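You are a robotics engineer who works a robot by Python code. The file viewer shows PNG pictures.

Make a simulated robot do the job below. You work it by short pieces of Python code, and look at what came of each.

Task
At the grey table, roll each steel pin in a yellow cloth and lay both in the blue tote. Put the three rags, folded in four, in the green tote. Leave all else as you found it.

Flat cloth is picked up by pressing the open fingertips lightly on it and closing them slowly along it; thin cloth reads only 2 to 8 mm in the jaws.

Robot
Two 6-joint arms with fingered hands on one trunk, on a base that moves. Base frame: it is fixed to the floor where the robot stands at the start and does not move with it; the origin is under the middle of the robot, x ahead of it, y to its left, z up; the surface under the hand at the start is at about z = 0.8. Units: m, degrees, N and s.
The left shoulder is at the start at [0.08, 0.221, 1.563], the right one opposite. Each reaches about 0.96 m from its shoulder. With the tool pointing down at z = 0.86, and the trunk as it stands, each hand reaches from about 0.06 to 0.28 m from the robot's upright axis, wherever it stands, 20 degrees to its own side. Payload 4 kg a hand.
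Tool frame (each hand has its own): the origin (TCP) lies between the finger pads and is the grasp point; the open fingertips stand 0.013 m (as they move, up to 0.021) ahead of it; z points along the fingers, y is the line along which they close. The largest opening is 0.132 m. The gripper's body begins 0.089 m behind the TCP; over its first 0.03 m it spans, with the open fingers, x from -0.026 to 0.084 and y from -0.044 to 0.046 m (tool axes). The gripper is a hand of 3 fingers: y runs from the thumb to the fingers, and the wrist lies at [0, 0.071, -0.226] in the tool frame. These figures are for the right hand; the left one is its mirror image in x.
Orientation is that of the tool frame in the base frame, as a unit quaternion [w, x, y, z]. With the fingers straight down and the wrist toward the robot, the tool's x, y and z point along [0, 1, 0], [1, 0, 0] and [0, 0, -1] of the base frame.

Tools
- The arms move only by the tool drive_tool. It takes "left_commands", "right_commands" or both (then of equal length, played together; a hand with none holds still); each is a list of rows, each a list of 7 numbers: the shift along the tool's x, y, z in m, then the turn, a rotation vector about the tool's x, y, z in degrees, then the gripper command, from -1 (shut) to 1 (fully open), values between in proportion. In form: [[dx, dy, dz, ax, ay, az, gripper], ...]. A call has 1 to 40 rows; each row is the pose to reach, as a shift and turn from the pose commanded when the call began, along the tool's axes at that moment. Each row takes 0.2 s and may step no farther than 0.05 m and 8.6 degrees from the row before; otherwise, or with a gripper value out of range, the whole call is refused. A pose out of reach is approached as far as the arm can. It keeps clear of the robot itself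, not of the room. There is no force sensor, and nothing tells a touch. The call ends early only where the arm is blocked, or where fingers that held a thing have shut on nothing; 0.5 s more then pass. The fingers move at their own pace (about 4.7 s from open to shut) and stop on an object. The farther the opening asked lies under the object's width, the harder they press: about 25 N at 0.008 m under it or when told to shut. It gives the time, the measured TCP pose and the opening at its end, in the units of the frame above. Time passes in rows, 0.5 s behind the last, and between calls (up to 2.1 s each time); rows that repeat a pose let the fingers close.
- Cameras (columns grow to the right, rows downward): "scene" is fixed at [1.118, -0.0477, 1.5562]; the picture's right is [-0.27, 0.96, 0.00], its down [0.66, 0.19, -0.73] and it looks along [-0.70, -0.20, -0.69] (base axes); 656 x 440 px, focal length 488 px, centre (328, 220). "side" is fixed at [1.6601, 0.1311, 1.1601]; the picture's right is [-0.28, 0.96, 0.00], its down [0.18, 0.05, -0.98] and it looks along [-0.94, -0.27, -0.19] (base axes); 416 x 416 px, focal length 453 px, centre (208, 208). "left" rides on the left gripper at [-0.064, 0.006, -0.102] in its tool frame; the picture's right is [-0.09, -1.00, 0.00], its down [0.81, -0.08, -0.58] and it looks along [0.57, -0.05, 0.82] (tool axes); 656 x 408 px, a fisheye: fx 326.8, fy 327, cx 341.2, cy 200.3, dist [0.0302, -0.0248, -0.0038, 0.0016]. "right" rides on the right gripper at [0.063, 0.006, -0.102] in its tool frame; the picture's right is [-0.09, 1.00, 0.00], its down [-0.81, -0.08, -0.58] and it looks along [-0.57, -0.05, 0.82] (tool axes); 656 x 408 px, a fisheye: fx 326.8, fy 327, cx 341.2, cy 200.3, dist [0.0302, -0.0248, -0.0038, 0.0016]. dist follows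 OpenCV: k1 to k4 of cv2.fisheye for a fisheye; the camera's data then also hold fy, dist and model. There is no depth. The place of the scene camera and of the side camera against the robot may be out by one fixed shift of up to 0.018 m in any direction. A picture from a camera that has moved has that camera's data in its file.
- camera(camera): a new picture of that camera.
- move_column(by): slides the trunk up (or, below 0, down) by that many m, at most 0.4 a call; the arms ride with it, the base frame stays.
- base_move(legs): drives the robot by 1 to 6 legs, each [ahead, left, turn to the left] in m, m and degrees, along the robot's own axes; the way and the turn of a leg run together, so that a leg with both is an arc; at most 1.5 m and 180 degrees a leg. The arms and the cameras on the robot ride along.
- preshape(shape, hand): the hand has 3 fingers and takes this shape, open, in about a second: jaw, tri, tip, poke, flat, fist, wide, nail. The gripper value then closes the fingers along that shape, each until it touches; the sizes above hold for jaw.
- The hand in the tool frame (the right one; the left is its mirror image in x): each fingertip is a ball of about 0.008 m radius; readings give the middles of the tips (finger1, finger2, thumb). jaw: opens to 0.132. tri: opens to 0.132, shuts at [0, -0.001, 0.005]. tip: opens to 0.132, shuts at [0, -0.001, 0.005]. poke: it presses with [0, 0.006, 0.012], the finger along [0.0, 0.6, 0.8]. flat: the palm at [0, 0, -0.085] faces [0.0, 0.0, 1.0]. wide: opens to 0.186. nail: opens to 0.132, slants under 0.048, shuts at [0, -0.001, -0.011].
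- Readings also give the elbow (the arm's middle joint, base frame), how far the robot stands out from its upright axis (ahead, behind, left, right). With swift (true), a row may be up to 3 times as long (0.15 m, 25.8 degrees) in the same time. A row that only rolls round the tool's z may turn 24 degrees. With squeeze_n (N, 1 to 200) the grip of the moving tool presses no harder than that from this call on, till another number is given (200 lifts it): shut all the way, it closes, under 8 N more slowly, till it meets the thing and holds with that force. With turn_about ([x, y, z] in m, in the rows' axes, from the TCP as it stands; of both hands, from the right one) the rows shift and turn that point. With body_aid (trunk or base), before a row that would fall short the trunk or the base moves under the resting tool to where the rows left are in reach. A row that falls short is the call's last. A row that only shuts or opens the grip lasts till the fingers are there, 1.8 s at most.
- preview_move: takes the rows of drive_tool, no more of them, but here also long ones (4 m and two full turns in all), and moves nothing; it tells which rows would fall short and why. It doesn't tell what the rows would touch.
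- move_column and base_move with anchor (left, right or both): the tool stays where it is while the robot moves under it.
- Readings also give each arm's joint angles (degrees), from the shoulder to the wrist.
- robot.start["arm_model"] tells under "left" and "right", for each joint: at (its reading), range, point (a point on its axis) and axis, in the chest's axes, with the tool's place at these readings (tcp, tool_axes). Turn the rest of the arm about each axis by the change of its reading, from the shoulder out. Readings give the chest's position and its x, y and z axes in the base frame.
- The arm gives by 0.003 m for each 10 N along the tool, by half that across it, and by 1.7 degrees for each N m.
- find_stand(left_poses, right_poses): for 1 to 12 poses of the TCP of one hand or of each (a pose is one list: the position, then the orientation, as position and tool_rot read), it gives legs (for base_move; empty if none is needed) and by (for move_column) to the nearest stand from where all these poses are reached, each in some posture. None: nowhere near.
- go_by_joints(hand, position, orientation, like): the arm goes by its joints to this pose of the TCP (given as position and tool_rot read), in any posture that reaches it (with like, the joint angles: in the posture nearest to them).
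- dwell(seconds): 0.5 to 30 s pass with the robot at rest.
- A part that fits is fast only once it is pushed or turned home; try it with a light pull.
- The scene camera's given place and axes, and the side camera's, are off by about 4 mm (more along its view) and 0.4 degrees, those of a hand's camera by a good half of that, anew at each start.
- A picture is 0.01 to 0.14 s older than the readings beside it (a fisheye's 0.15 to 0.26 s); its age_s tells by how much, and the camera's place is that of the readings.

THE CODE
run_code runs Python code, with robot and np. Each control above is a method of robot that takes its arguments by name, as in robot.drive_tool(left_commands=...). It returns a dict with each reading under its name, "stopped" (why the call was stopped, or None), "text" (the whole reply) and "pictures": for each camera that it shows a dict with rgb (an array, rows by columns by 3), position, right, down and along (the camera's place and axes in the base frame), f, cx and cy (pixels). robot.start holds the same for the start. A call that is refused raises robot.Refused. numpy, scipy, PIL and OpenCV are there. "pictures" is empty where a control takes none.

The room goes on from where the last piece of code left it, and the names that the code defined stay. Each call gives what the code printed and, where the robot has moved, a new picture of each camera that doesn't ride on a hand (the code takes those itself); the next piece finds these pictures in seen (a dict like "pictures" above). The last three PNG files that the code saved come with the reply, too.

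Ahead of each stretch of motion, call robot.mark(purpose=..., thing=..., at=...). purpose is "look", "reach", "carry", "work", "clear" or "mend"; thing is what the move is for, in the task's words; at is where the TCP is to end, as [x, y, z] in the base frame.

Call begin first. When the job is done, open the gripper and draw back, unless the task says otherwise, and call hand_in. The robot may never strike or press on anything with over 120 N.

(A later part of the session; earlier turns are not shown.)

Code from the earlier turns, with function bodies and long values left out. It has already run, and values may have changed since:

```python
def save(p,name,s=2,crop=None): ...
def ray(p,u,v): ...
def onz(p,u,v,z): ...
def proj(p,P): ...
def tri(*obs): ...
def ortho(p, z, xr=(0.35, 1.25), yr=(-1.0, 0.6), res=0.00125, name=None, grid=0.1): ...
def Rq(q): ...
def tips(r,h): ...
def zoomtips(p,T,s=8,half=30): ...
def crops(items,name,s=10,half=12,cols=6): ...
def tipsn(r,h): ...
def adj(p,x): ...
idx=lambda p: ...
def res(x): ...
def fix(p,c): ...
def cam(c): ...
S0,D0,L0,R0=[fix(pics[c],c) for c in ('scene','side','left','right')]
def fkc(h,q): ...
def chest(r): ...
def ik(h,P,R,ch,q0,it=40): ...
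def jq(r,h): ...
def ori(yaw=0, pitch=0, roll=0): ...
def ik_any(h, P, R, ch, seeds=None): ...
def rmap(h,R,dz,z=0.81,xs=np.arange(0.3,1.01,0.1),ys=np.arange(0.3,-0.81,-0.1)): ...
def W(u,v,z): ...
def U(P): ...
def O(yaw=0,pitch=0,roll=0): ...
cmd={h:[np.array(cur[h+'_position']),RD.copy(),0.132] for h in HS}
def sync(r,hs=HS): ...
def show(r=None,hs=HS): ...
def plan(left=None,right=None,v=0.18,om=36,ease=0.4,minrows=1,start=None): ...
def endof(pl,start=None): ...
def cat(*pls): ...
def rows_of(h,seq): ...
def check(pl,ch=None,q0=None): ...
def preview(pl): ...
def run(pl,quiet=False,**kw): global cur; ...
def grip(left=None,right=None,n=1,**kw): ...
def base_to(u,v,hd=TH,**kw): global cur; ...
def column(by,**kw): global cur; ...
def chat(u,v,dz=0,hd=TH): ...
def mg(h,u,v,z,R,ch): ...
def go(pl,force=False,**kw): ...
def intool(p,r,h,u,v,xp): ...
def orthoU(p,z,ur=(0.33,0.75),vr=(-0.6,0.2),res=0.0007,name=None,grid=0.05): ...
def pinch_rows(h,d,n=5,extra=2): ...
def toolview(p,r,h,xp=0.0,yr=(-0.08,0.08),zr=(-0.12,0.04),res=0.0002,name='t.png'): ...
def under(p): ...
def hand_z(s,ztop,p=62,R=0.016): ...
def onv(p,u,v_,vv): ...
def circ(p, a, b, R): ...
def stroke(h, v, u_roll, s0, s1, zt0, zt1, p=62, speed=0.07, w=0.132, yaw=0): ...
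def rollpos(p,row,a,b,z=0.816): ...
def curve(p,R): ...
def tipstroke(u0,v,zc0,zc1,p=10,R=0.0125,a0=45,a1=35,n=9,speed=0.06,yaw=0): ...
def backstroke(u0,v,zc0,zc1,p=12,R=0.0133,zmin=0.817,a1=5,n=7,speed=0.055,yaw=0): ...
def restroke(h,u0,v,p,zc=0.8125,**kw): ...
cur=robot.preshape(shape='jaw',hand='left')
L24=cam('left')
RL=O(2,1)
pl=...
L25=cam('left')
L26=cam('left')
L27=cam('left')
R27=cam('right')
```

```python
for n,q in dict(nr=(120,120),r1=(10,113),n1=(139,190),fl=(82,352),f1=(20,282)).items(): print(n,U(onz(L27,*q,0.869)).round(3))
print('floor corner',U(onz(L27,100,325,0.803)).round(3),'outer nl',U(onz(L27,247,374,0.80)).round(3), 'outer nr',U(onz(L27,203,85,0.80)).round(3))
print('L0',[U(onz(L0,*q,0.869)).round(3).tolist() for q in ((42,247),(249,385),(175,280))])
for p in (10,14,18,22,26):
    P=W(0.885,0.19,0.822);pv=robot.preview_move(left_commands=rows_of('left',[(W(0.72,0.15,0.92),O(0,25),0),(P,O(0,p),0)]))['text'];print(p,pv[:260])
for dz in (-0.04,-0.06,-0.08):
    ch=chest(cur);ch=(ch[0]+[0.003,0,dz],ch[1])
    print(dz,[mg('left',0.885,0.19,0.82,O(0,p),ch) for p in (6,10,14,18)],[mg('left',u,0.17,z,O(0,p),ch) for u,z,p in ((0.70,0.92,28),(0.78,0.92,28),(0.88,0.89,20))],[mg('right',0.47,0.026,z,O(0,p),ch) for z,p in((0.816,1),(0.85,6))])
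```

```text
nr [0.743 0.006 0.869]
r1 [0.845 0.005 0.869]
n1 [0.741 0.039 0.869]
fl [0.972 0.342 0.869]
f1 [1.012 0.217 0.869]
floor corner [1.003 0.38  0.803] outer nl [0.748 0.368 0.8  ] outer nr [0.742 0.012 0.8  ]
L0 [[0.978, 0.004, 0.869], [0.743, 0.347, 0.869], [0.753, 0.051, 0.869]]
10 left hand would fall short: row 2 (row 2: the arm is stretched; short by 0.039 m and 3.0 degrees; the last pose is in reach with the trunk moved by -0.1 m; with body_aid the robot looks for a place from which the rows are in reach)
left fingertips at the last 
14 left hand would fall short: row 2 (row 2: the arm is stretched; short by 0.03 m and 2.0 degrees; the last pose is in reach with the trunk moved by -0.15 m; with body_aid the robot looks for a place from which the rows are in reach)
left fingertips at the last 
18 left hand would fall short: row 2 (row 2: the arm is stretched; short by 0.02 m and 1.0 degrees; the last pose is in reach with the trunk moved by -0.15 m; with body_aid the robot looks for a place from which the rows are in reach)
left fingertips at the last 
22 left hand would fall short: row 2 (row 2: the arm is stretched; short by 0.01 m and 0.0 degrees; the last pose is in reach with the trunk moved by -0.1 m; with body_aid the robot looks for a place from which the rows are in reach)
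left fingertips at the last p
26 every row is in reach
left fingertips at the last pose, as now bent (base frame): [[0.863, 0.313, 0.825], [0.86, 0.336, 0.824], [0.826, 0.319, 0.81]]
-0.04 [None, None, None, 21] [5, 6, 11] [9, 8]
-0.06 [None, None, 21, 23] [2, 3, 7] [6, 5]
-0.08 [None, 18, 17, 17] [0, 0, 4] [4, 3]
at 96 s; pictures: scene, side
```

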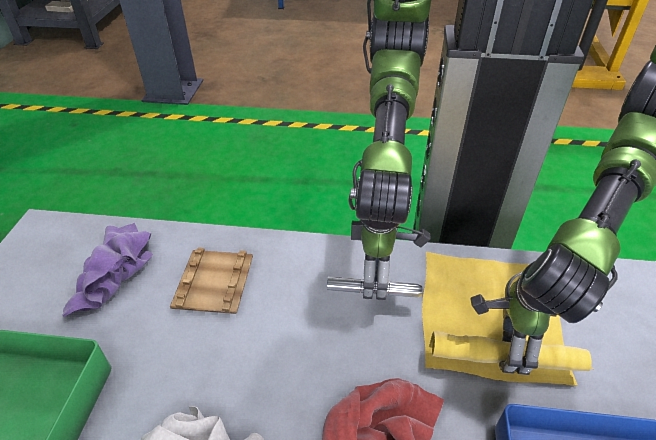

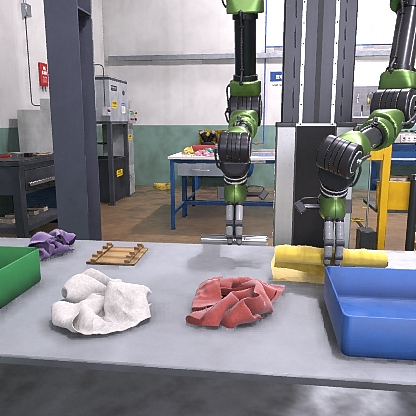

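```python
robot.mark(purpose='carry',thing='rolled pin into the blue tote, second pin onto the yellow cloth',at=W(0.882,0.178,0.821).tolist())
pl=plan(left=[(W(0.665,0.06,0.905),O(0,19),0.0),(W(0.72,0.14,0.93),O(0,26),0.0),(W(0.81,0.176,0.927),O(0,25),0.0),(W(0.893,0.178,0.908),O(0,19),0.0)],
        right=[(W(0.53,-0.17,0.875),O(1,14),0.0),(W(0.505,-0.10,0.888),O(0,14),0.0),(W(0.485,-0.01,0.892),O(-1,10),0.0),(W(0.478,0.029,0.892),O(-1.5,4),0.0)],v=0.13)
go(pl)
column(-0.06)
L28=cam('left');R28=cam('right');save(L28,'left.png');save(R28,'right.png')
```

```text
left 16 rows margins [8, 7, 7, 7, 7, 7, 8, 8, 8, 8, 9, 10, 11, 13, 16, 17] q end [ -7.  31.  46.   3. -98.   7.] maxdq 10
right 16 rows margins [6, 7, 8, 8, 8, 8, 9, 9, 9, 9, 9, 9, 8, 7, 7, 6] q end [ -49.  -13.   98.   28. -108.   54.] maxdq 6
NOTE ["left joints allow a turn about the tool's z of: [180.0, -160.0]", "right joints allow a turn about the tool's z of: [110.0, -10.0]"]
t 100.7 stopped None base [0.2517, 0.0708, 8.3] chest z 1.5625
  left uvz [0.8932 0.1773 0.9086] err mm [ 0.2 -0.7  0.6] deg [ 0.  -0.3 -0.2] w 0.0223 tips [[-0.0115, 0.0152, 0.0047], [0.0122, 0.0154, 0.0064], [-0.0002, -0.0224, 0.0036]] q [-6.9, 30.3, 0.0, 47.2, 2.5, -97.9, 7.0]
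  right uvz [0.4781 0.028  0.8908] err mm [ 0.1 -1.  -1.2] deg [ 0.2 -0.1  0.1] w 0.0202 tips [[0.0118, 0.0175, 0.0049], [-0.0118, 0.0164, 0.0053], [0.0001, -0.0183, 0.0044]] q [-49.2, -12.5, 0.0, 97.7, 28.2, -107.6, 53.5]
t 101.9 stopped None base [0.2517, 0.0708, 8.4] chest z 1.5029
  left uvz [0.893  0.1763 0.8495] err mm [0. 0. 0.] deg [0. 0. 0.] w 0.0223 tips [[-0.0115, 0.0152, 0.0047], [0.0122, 0.0154, 0.0064], [-0.0002, -0.0224, 0.0036]] q [-7.0, 30.3, 0.0, 47.4, 2.6, -98.0, 7.1]
  right uvz [0.4782 0.028  0.8307] err mm [0. 0. 0.] deg [0. 0. 0.] w 0.0202 tips [[0.0118, 0.0175, 0.0049], [-0.0118, 0.0164, 0.0053], [0.0001, -0.0183, 0.0044]] q [-49.1, -12.4, 0.0, 97.5, 28.3, -107.7, 53.4]
at 102 s; pictures: scene, side, left.png, right.png
```

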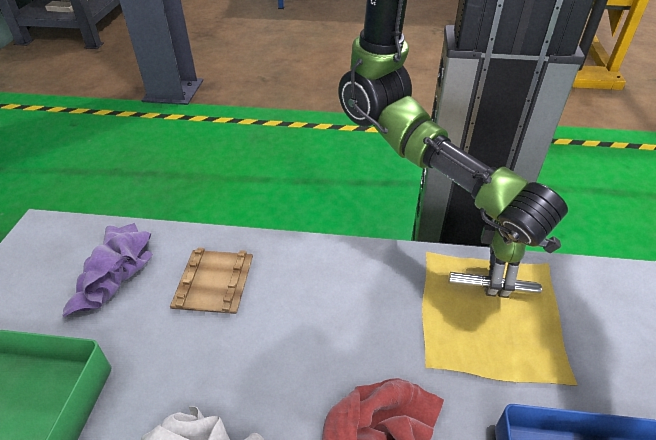

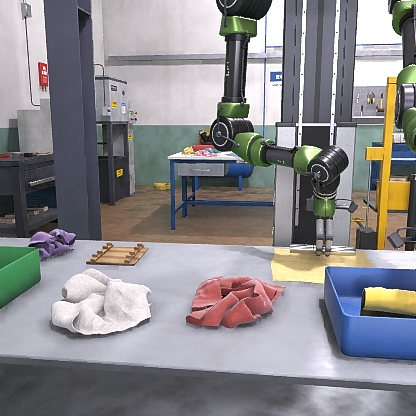

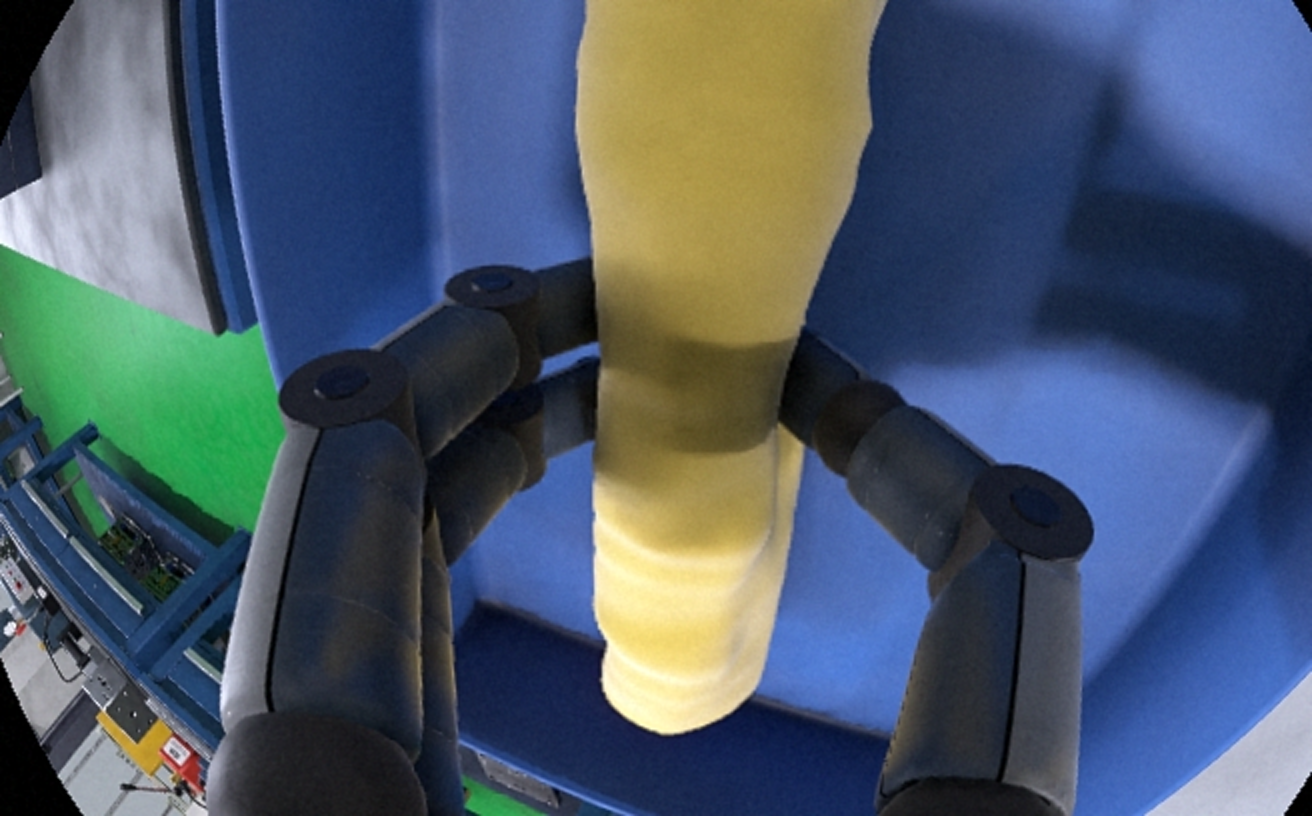

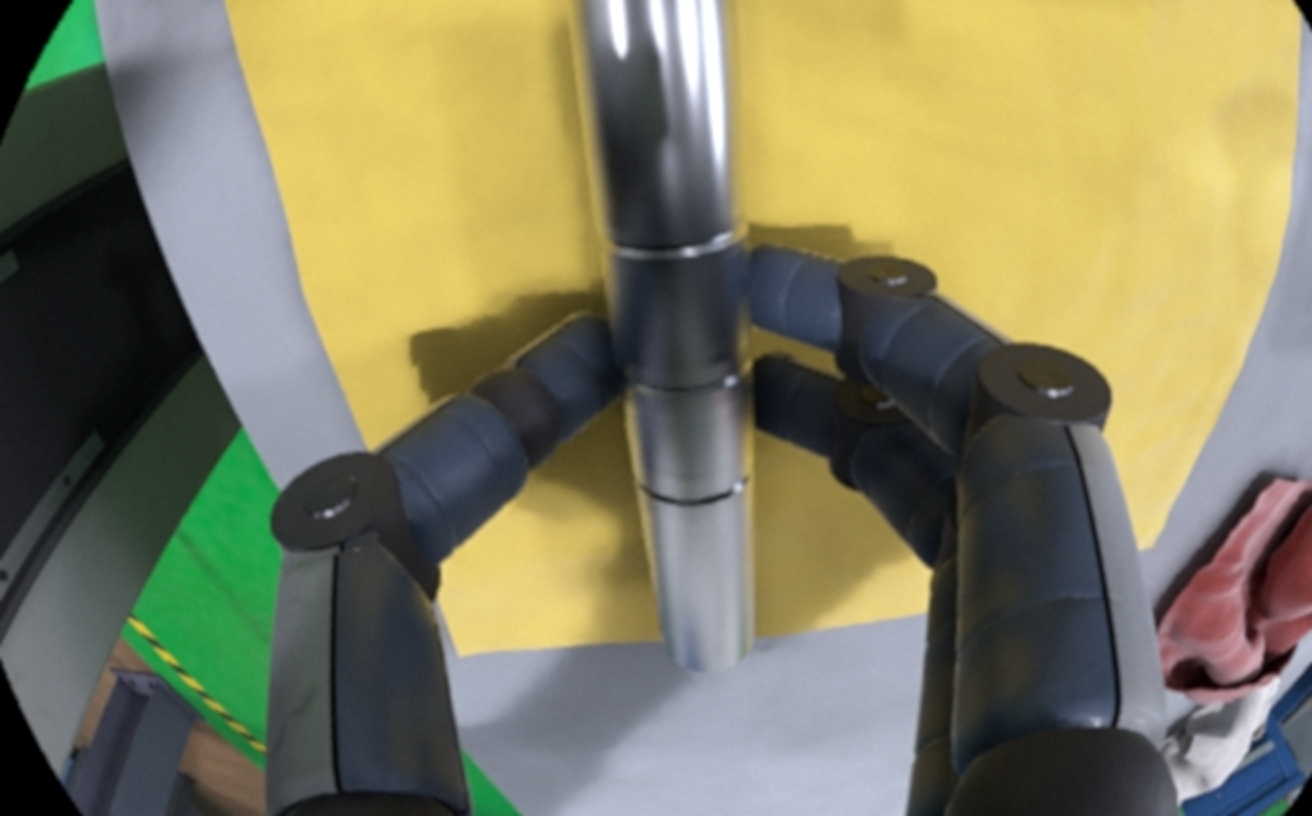

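```python
print('cloth2 near edge',[U(onz(R28,a/2,b/2,0.803)).round(4).tolist() for a,b in ((235,30),(300,280),(460,657))])
pl=plan(left=[(W(0.912,0.178,0.848),O(0,23),0.0,0.05),(W(0.912,0.178,0.836),O(0,23),0.0,0.03),(W(0.897,0.178,0.828),O(0,19),0.0,0.04),(W(0.882,0.178,0.8215),O(0,14.5),0.0,0.04)],
        right=[(W(0.478,0.029,0.827),O(-1.5,3),0.0),(W(0.478,0.029,0.823),O(-1.5,2.5),0.0),(W(0.478,0.029,0.819),O(-1.5,2),0.0),(W(0.478,0.029,0.8145),O(-1.5,1),0.0)])
go(pl)
L29=cam('left');save(L29,'left.png');save(cam('side'),'side.png',6,(290,250,416,370))
```

```text
cloth2 near edge [[0.3978, 0.108, 0.803], [0.3951, 0.0489, 0.803], [0.3858, -0.097, 0.803]]
left 11 rows margins [17, 19, 21, 22, 24, 25, 23, 23, 22, 22, 22] q end [ -7.  37.  31.   3. -93.   7.] maxdq 3
right 11 rows margins [7, 7, 7, 7, 7, 7, 7, 7, 7, 7, 7] q end [ -47.  -11.   93.   30. -108.   51.] maxdq 1
NOTE ["left joints allow a turn about the tool's z of: [180.0, -160.0]", "right joints allow a turn about the tool's z of: [110.0, -20.0]"]
t 104.7 stopped None base [0.2517, 0.0708, 8.3] chest z 1.5032
  left uvz [0.8821 0.1785 0.8234] err mm [0.1 0.5 1.9] deg [-0.   0.1 -0.1] w 0.0227 tips [[-0.0115, 0.0152, 0.0047], [0.0122, 0.0154, 0.0064], [-0.0001, -0.0216, 0.0019]] q [-6.7, 36.8, 0.0, 31.0, 3.0, -93.1, 6.5]
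  right uvz [0.4773 0.0295 0.8149] err mm [-0.7  0.5  0.4] deg [-0.  -0.2 -0. ] w 0.0205 tips [[0.0118, 0.0175, 0.0049], [-0.0118, 0.0164, 0.0053], [-0.0008, -0.0177, 0.0033]] q [-47.8, -10.5, 0.0, 92.5, 29.6, -107.4, 51.4]
at 105 s; pictures: scene, side, left.png, side.png
```

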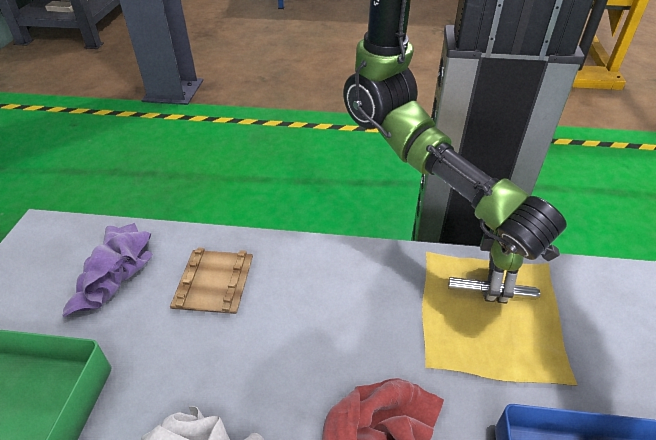

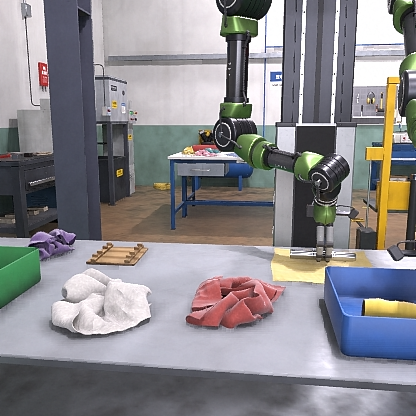

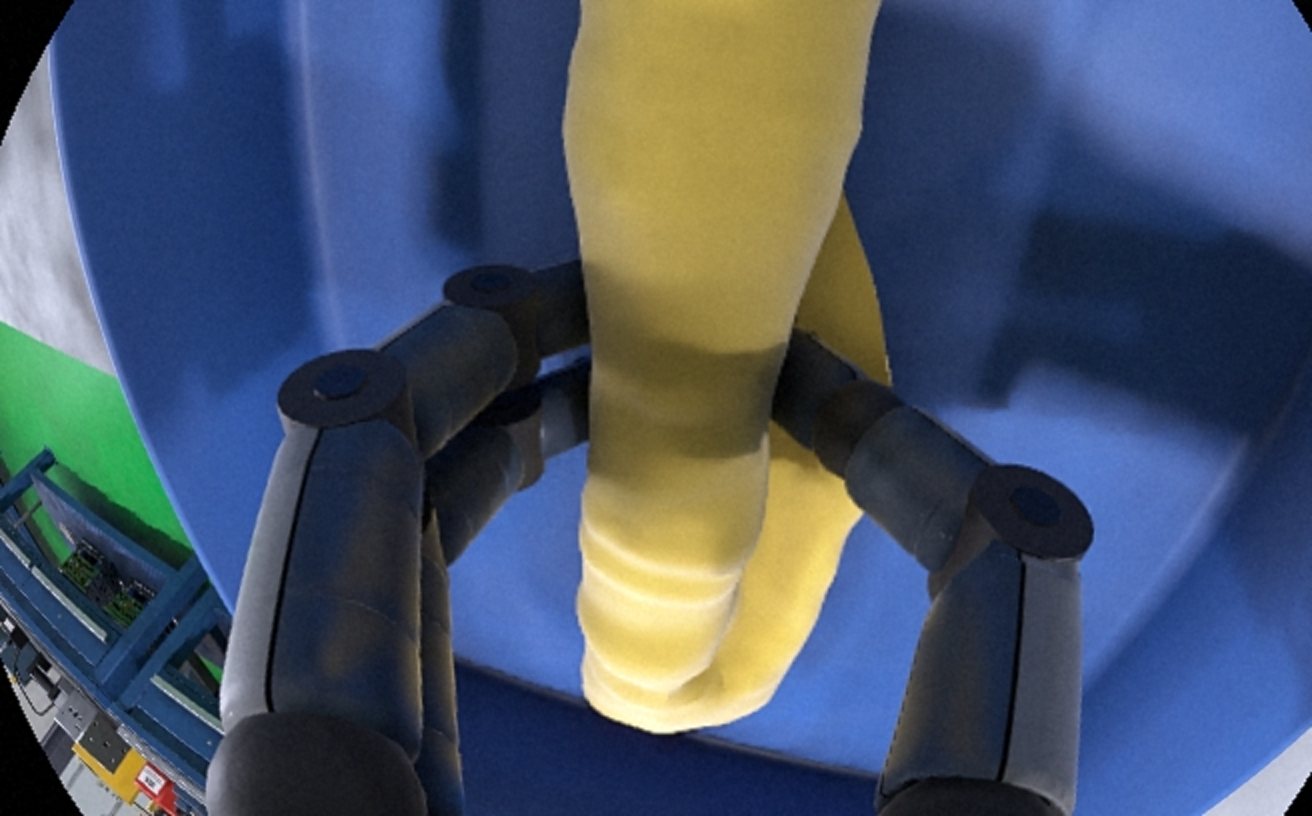

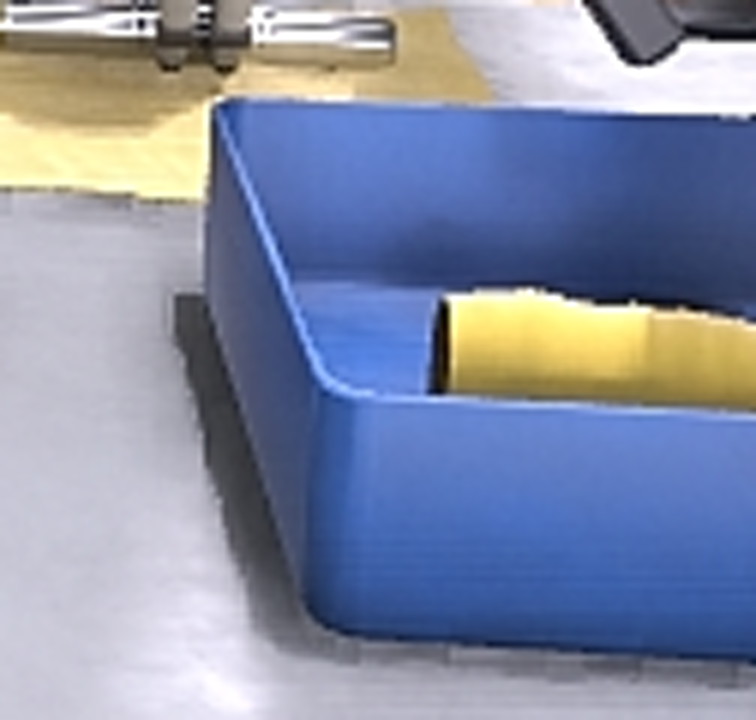

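```python
robot.mark(purpose='clear',thing='rolled pin and second pin',at=W(0.86,0.178,0.86).tolist())
Pl,Rl,_=cmd['left'];Pr,Rr_,_=cmd['right']
pl={'left':[(Pl+[0,0,0.0015],Rl,0.042),(Pl+[0,0,0.003],Rl,0.042),(Pl+[0,0,0.004],Rl,0.042),(Pl+[0,0,0.005],Rl,0.042)],'right':[(Pr,Rr_,0.036)]*4}
p2=plan(left=[(W(0.877,0.178,0.862),O(0,17),0.042,0.07)],right=[(W(0.477,0.029,0.848),O(-1,3),0.036,0.07)],start=endof(pl),ease=0.3)
go(cat(pl,p2))
L30=cam('left');save(L30,'left.png');R30=cam('right');save(R30,'right.png')
```

```text
left 9 rows margins [22, 21, 21, 20, 19, 16, 13, 11, 11] q end [  -7.   28.   53.    3. -104.    8.] maxdq 6
right 9 rows margins [7, 7, 7, 7, 6, 6, 4, 4, 3] q end [ -49.  -12.  100.   29. -111.   54.] maxdq 2
NOTE ["left joints allow a turn about the tool's z of: [180.0, -160.0]", "right joints allow a turn about the tool's z of: [110.0, -10.0]"]
t 107.1 stopped None base [0.2517, 0.0708, 8.4] chest z 1.5032
  left uvz [0.877  0.1781 0.8614] err mm [-0.   0.1 -0.6] deg [0.3 0.3 0. ] w 0.0421 tips [[-0.012, 0.029, 0.0043], [0.0127, 0.0285, 0.0052], [0.0002, -0.0302, 0.0037]] q [-7.0, 28.4, 0.0, 52.4, 2.7, -103.9, 7.6]
  right uvz [0.4773 0.029  0.848 ] err mm [0.3 0.  0. ] deg [-0.1  0.  -0.1] w 0.0378 tips [[0.0122, 0.026, 0.0051], [-0.0118, 0.0264, 0.0049], [0.0003, -0.0267, 0.0044]] q [-48.9, -12.2, 0.0, 100.0, 29.2, -111.0, 54.6]
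at 107 s; pictures: scene, side, left.png, right.png
```

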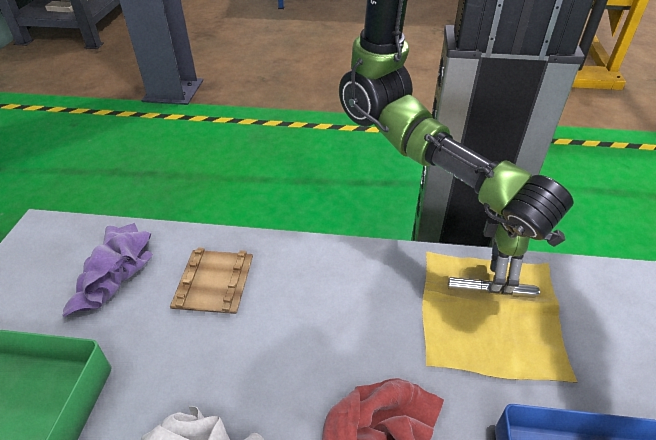

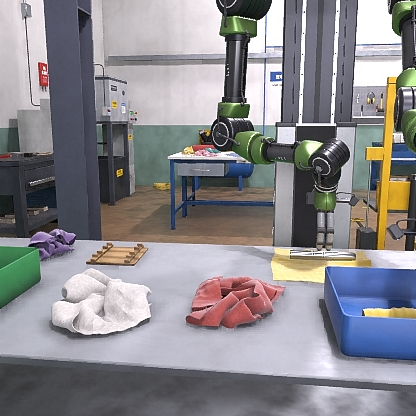

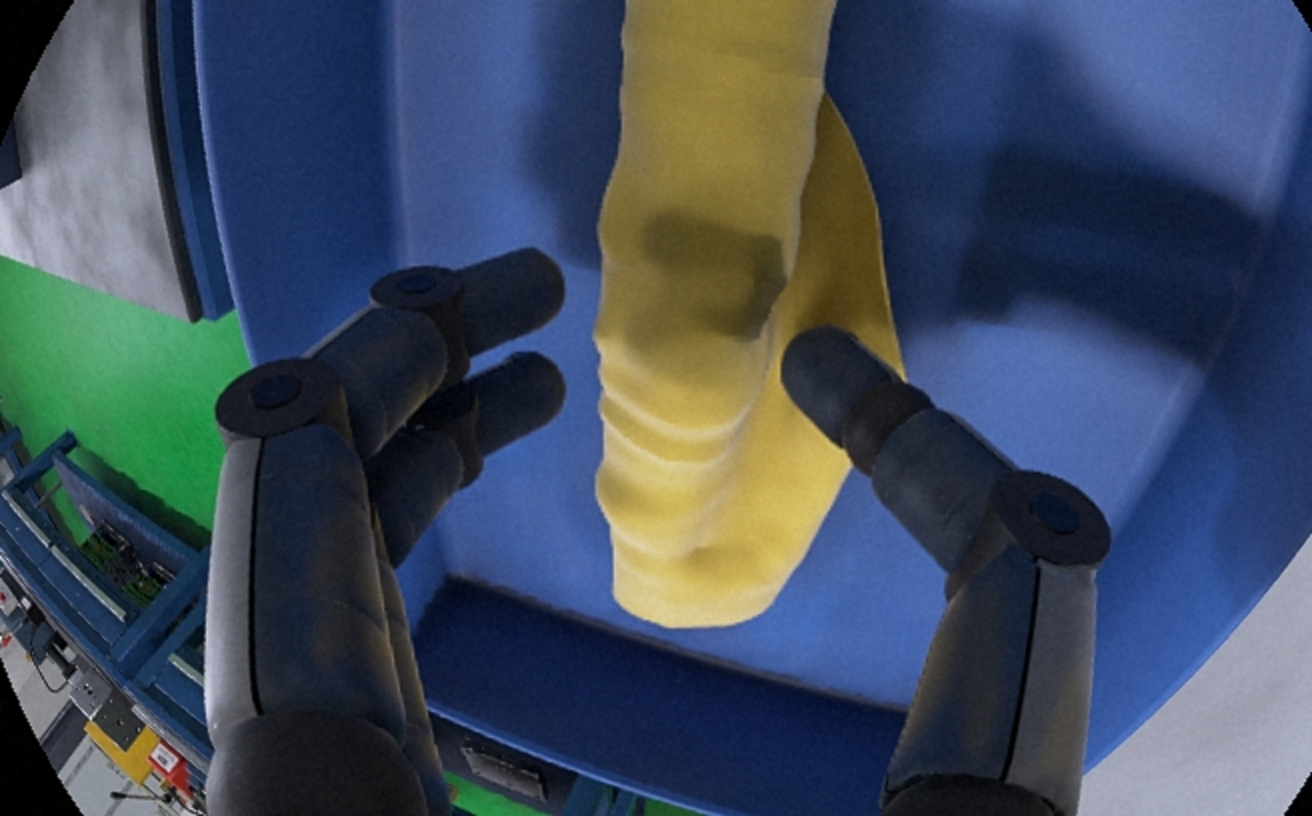

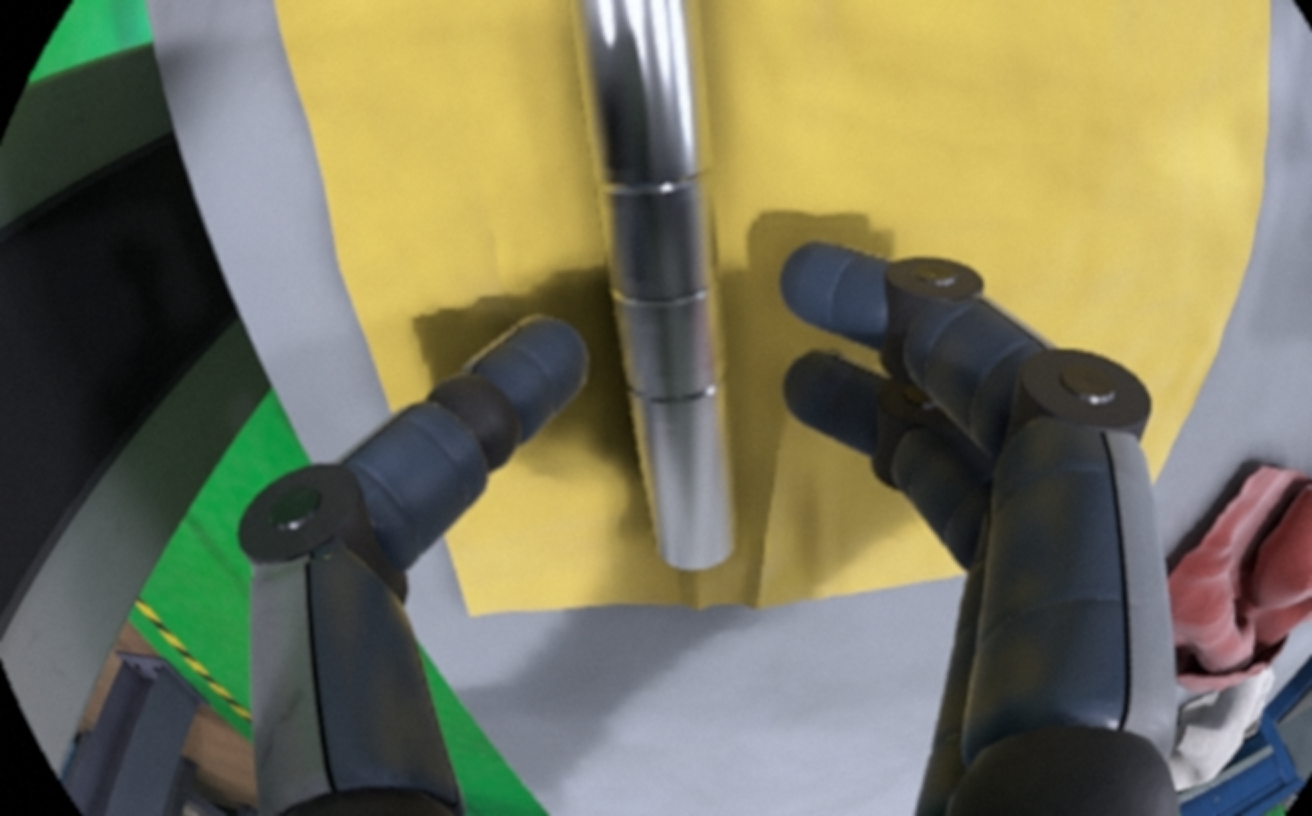

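```python
rollpos(L30,50,622,828,0.82);rollpos(L30,250,600,795,0.82);rollpos(L30,480,597,725,0.82)
k,l=backstroke(0.887,0.178,0.8165,0.8170,p=21,zmin=0.8235);print(l,[U(kk[0])[[0,2]].round(4).tolist() for kk in k])
robot.mark(purpose='mend',thing='wind up the free edge of the roll',at=k[-1][0].tolist())
s=U(k[0][0])
go(plan(left=[(W(s[0]-0.004,0.178,0.853),O(0,20),0.0,0.025),(W(s[0]-0.008,0.178,0.828),O(0,21),0.0,0.045)]+k,ease=0.3))
L31=cam('left');save(L31,'left.png')
```

```text
[0.9058 0.1266 0.82  ] [0.8618 0.1206 0.82  ] centre [0.8838 0.1236 0.82  ] width -0.044
[0.9085 0.1757 0.82  ] [0.8615 0.1658 0.82  ] centre [0.885  0.1708 0.82  ] width -0.047
[0.9076 0.2517 0.82  ] [0.8683 0.2377 0.82  ] centre [0.888  0.2447 0.82  ] width -0.0393
0.031489894661768464 [[0.8614, 0.8233], [0.8697, 0.8277], [0.8779, 0.8321], [0.8869, 0.8358], [0.8967, 0.8385], [0.907, 0.84], [0.9175, 0.8403]]
left 15 rows margins [10, 10, 10, 11, 12, 13, 15, 17, 19, 19, 19, 20, 22, 24, 25] q end [ -7.  37.  34.   2. -90.   7.] maxdq 5
NOTE ["left joints allow a turn about the tool's z of: [170.0, -160.0]"]
t 110.5 stopped None base [0.2516, 0.0708, 8.4] chest z 1.5032
  left uvz [0.9168 0.1781 0.8419] err mm [-0.6  0.1  1.6] deg [0.4 0.5 0. ] w 0.0 tips [[-0.0129, -0.0003, 0.0037], [0.0115, -0.0019, 0.0041], [0.0003, 0.0003, 0.0018]] q [-6.7, 37.4, 0.0, 33.2, 2.0, -89.9, 6.8]
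at 111 s; pictures: scene, side, left.png
```

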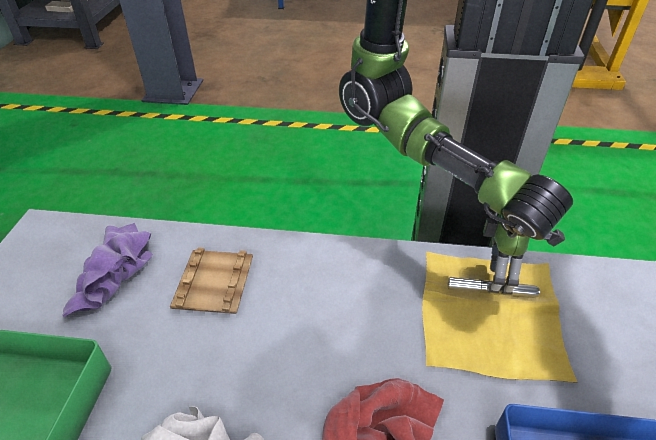

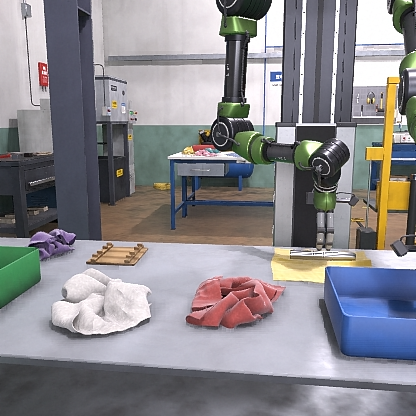

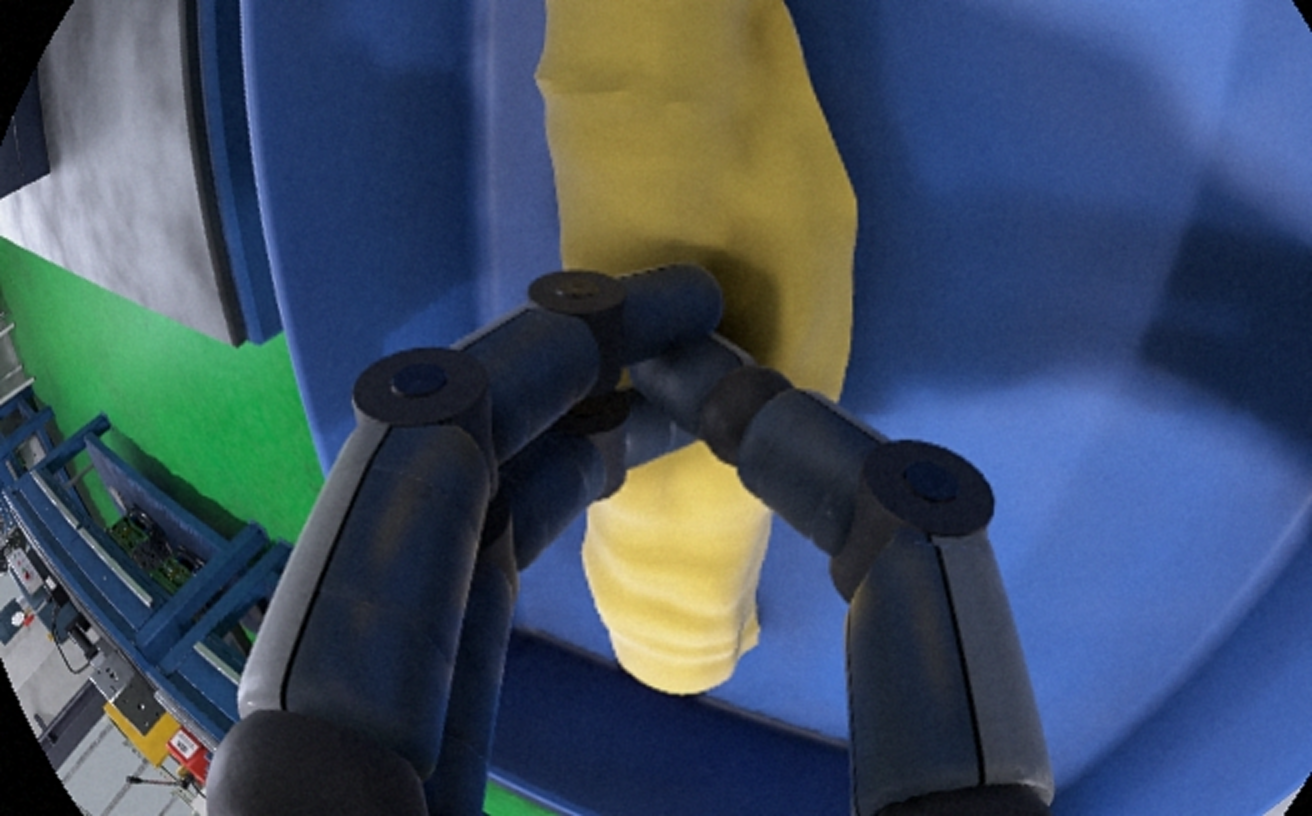

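```python
robot.mark(purpose='clear',thing='rolled pin in the blue tote',at=W(0.917,0.178,0.90).tolist())
column(0.06)
L32=cam('left');save(L32,'left.png');R32=cam('right');save(R32,'right.png')
```

```text
t 112.2 stopped None base [0.2517, 0.0708, 8.4] chest z 1.5616
  left uvz [0.9177 0.1781 0.8991] err mm [0. 0. 0.] deg [0. 0. 0.] w 0.0 tips [[-0.0115, 0.0024, 0.0053], [0.0128, 0.0019, 0.0039], [0.0003, -0.0037, 0.003]] q [-6.7, 37.3, 0.0, 33.2, 2.1, -89.7, 6.8]
  right uvz [0.4771 0.0295 0.9075] err mm [0. 0. 0.] deg [0. 0. 0.] w 0.0378 tips [[0.0122, 0.026, 0.0051], [-0.0118, 0.0264, 0.0049], [0.0003, -0.0267, 0.0044]] q [-49.0, -12.3, 0.0, 100.3, 29.3, -111.1, 54.9]
at 112 s; pictures: scene, side, left.png, right.png
```

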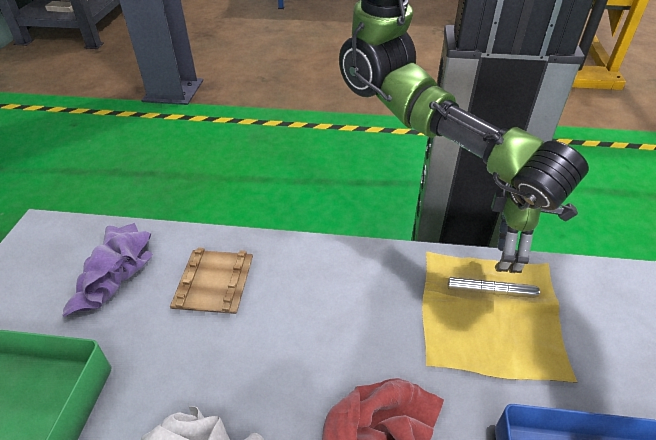

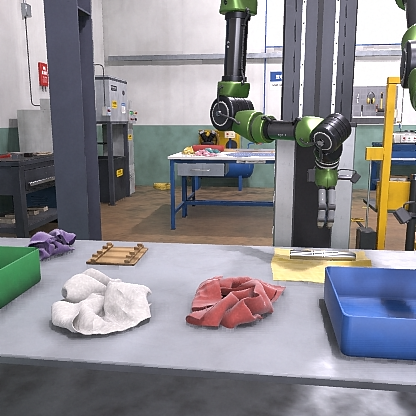

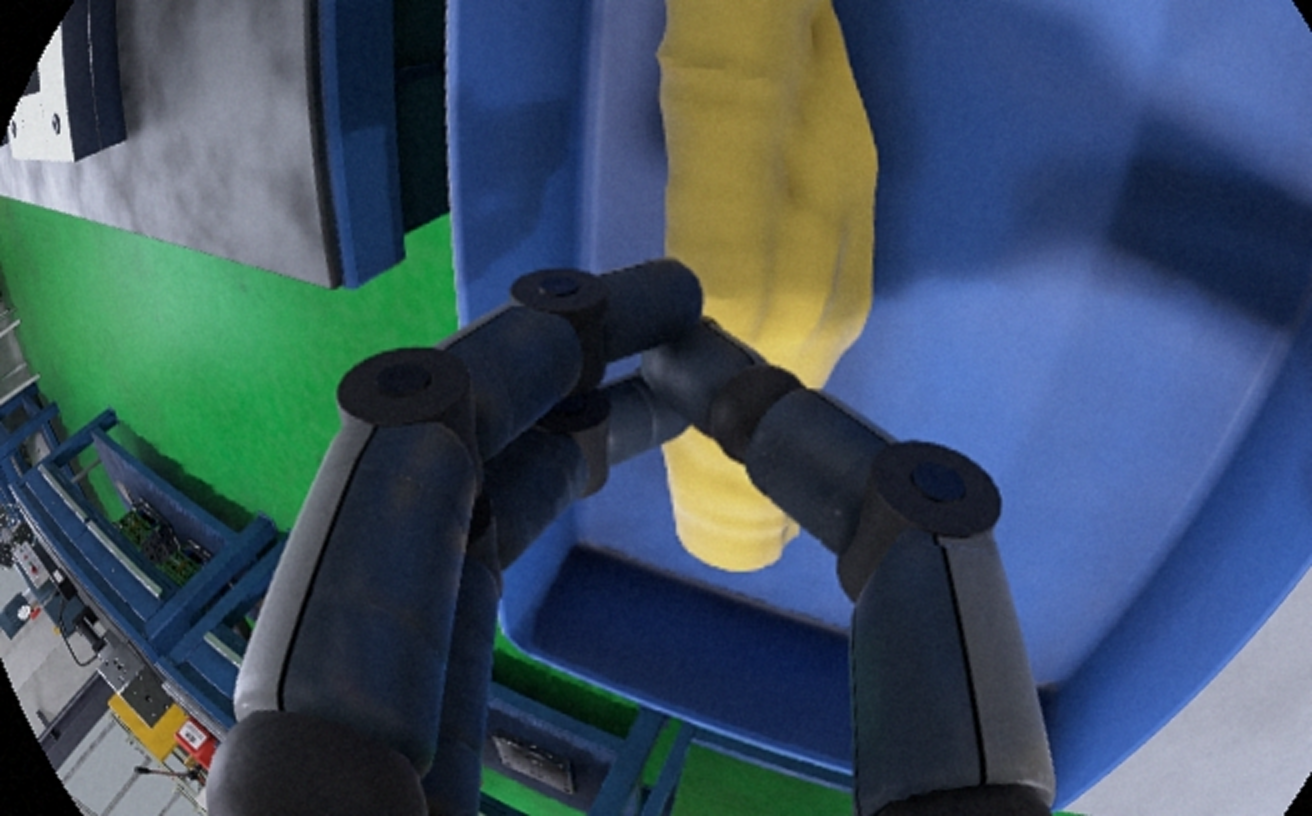

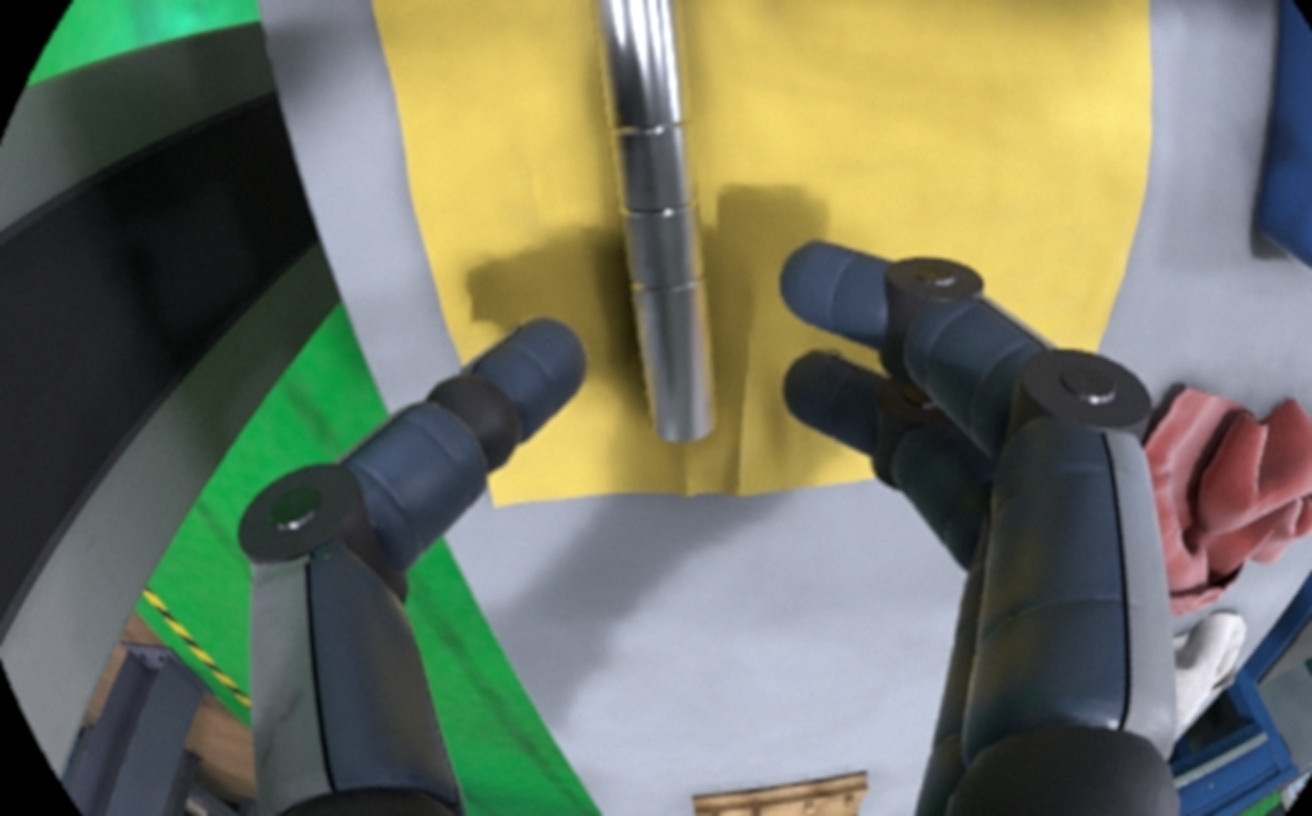

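```python
S32=cam('scene')
print('edge',[U(onz(R32,a/2,b/2,0.803)).round(4).tolist() for a,b in ((375,10),(415,210),(470,400),(496,506))])
print('pin',U(onz(R32,330,106,0.8265)),U(onz(R32,342,220,0.8265)),U(onz(S32,450,283,0.815)),U(onz(S32,540,291,0.815)))
print('corners',U(onz(S32,427,251.5,0.803)),U(onz(S32,549.3,263,0.803)),U(onz(S32,576.5,382,0.803)),U(onz(S32,426,365.5,0.803)))
robot.mark(purpose='reach',thing='second yellow cloth',at=W(0.413,-0.075,0.814).tolist())
pl=plan(left=[(W(0.84,0.175,0.915),O(0,24),0.028),(W(0.70,0.165,0.91),O(0,23),0.028),(W(0.50,0.145,0.87),O(0,10),0.028),(W(0.416,0.133,0.832),O(0,0),0.028,0.12)],
        right=[(W(0.47,0.01,0.90),O(-1,4),0.028),(W(0.45,-0.03,0.885),O(0,5),0.028),(W(0.422,-0.068,0.855),O(0,3),0.028),(W(0.411,-0.075,0.832),O(0,0),0.028)],v=0.2)
go(pl)
L33=cam('left');save(L33,'left.png');R33=cam('right');save(R33,'right.png')
```

```text
edge [[0.397, 0.1078, 0.803], [0.3941, 0.0393, 0.803], [0.3923, -0.0389, 0.803], [0.3865, -0.0956, 0.803]]
pin [0.4758981  0.03239245 0.8265    ] [ 0.47365093 -0.05211998  0.8265    ] [ 0.4731436  -0.05229235  0.815     ] [0.4729794  0.11887417 0.815     ]
corners [ 0.38235652 -0.09275247  0.803     ] [0.38568251 0.15745746 0.803     ] [0.65323159 0.14771658 0.803     ] [ 0.65179117 -0.10189916  0.803     ]
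left 17 rows margins [21, 16, 12, 10, 9, 8, 7, 6, 6, 6, 7, 8, 9, 10, 11, 11, 11] q end [ -38.  -25.   96.   24. -103.   37.] maxdq 15
right 17 rows margins [3, 4, 5, 5, 6, 7, 8, 8, 9, 10, 10, 11, 11, 12, 12, 12, 12] q end [ -40.  -25.   96.   25. -103.   38.] maxdq 2
NOTE ["left joints allow a turn about the tool's z of: [220.0, -110.0]", "right joints allow a turn about the tool's z of: [110.0, -220.0]"]
t 117.1 stopped None base [0.2517, 0.0708, 8.4] chest z 1.5616
  left uvz [0.4163 0.1321 0.8302] err mm [ 0.3 -0.9 -1.8] deg [-0.  -0.3  0.2] w 0.0292 tips [[-0.0123, 0.0231, 0.0061], [0.0115, 0.0213, 0.006], [-0.0002, -0.0239, 0.004]] q [-37.6, -25.0, 0.0, 95.6, 23.8, -102.5, 36.7]
  right uvz [ 0.4101 -0.0747  0.8323] err mm [-0.9  0.3  0.3] deg [-0.1 -0.2 -0. ] w 0.0281 tips [[0.0116, 0.0213, 0.0052], [-0.0127, 0.022, 0.0048], [-0.0008, -0.0218, 0.0042]] q [-40.5, -25.0, 0.0, 96.0, 24.9, -102.2, 38.7]
at 117 s; pictures: scene, side, left.png, right.png
```

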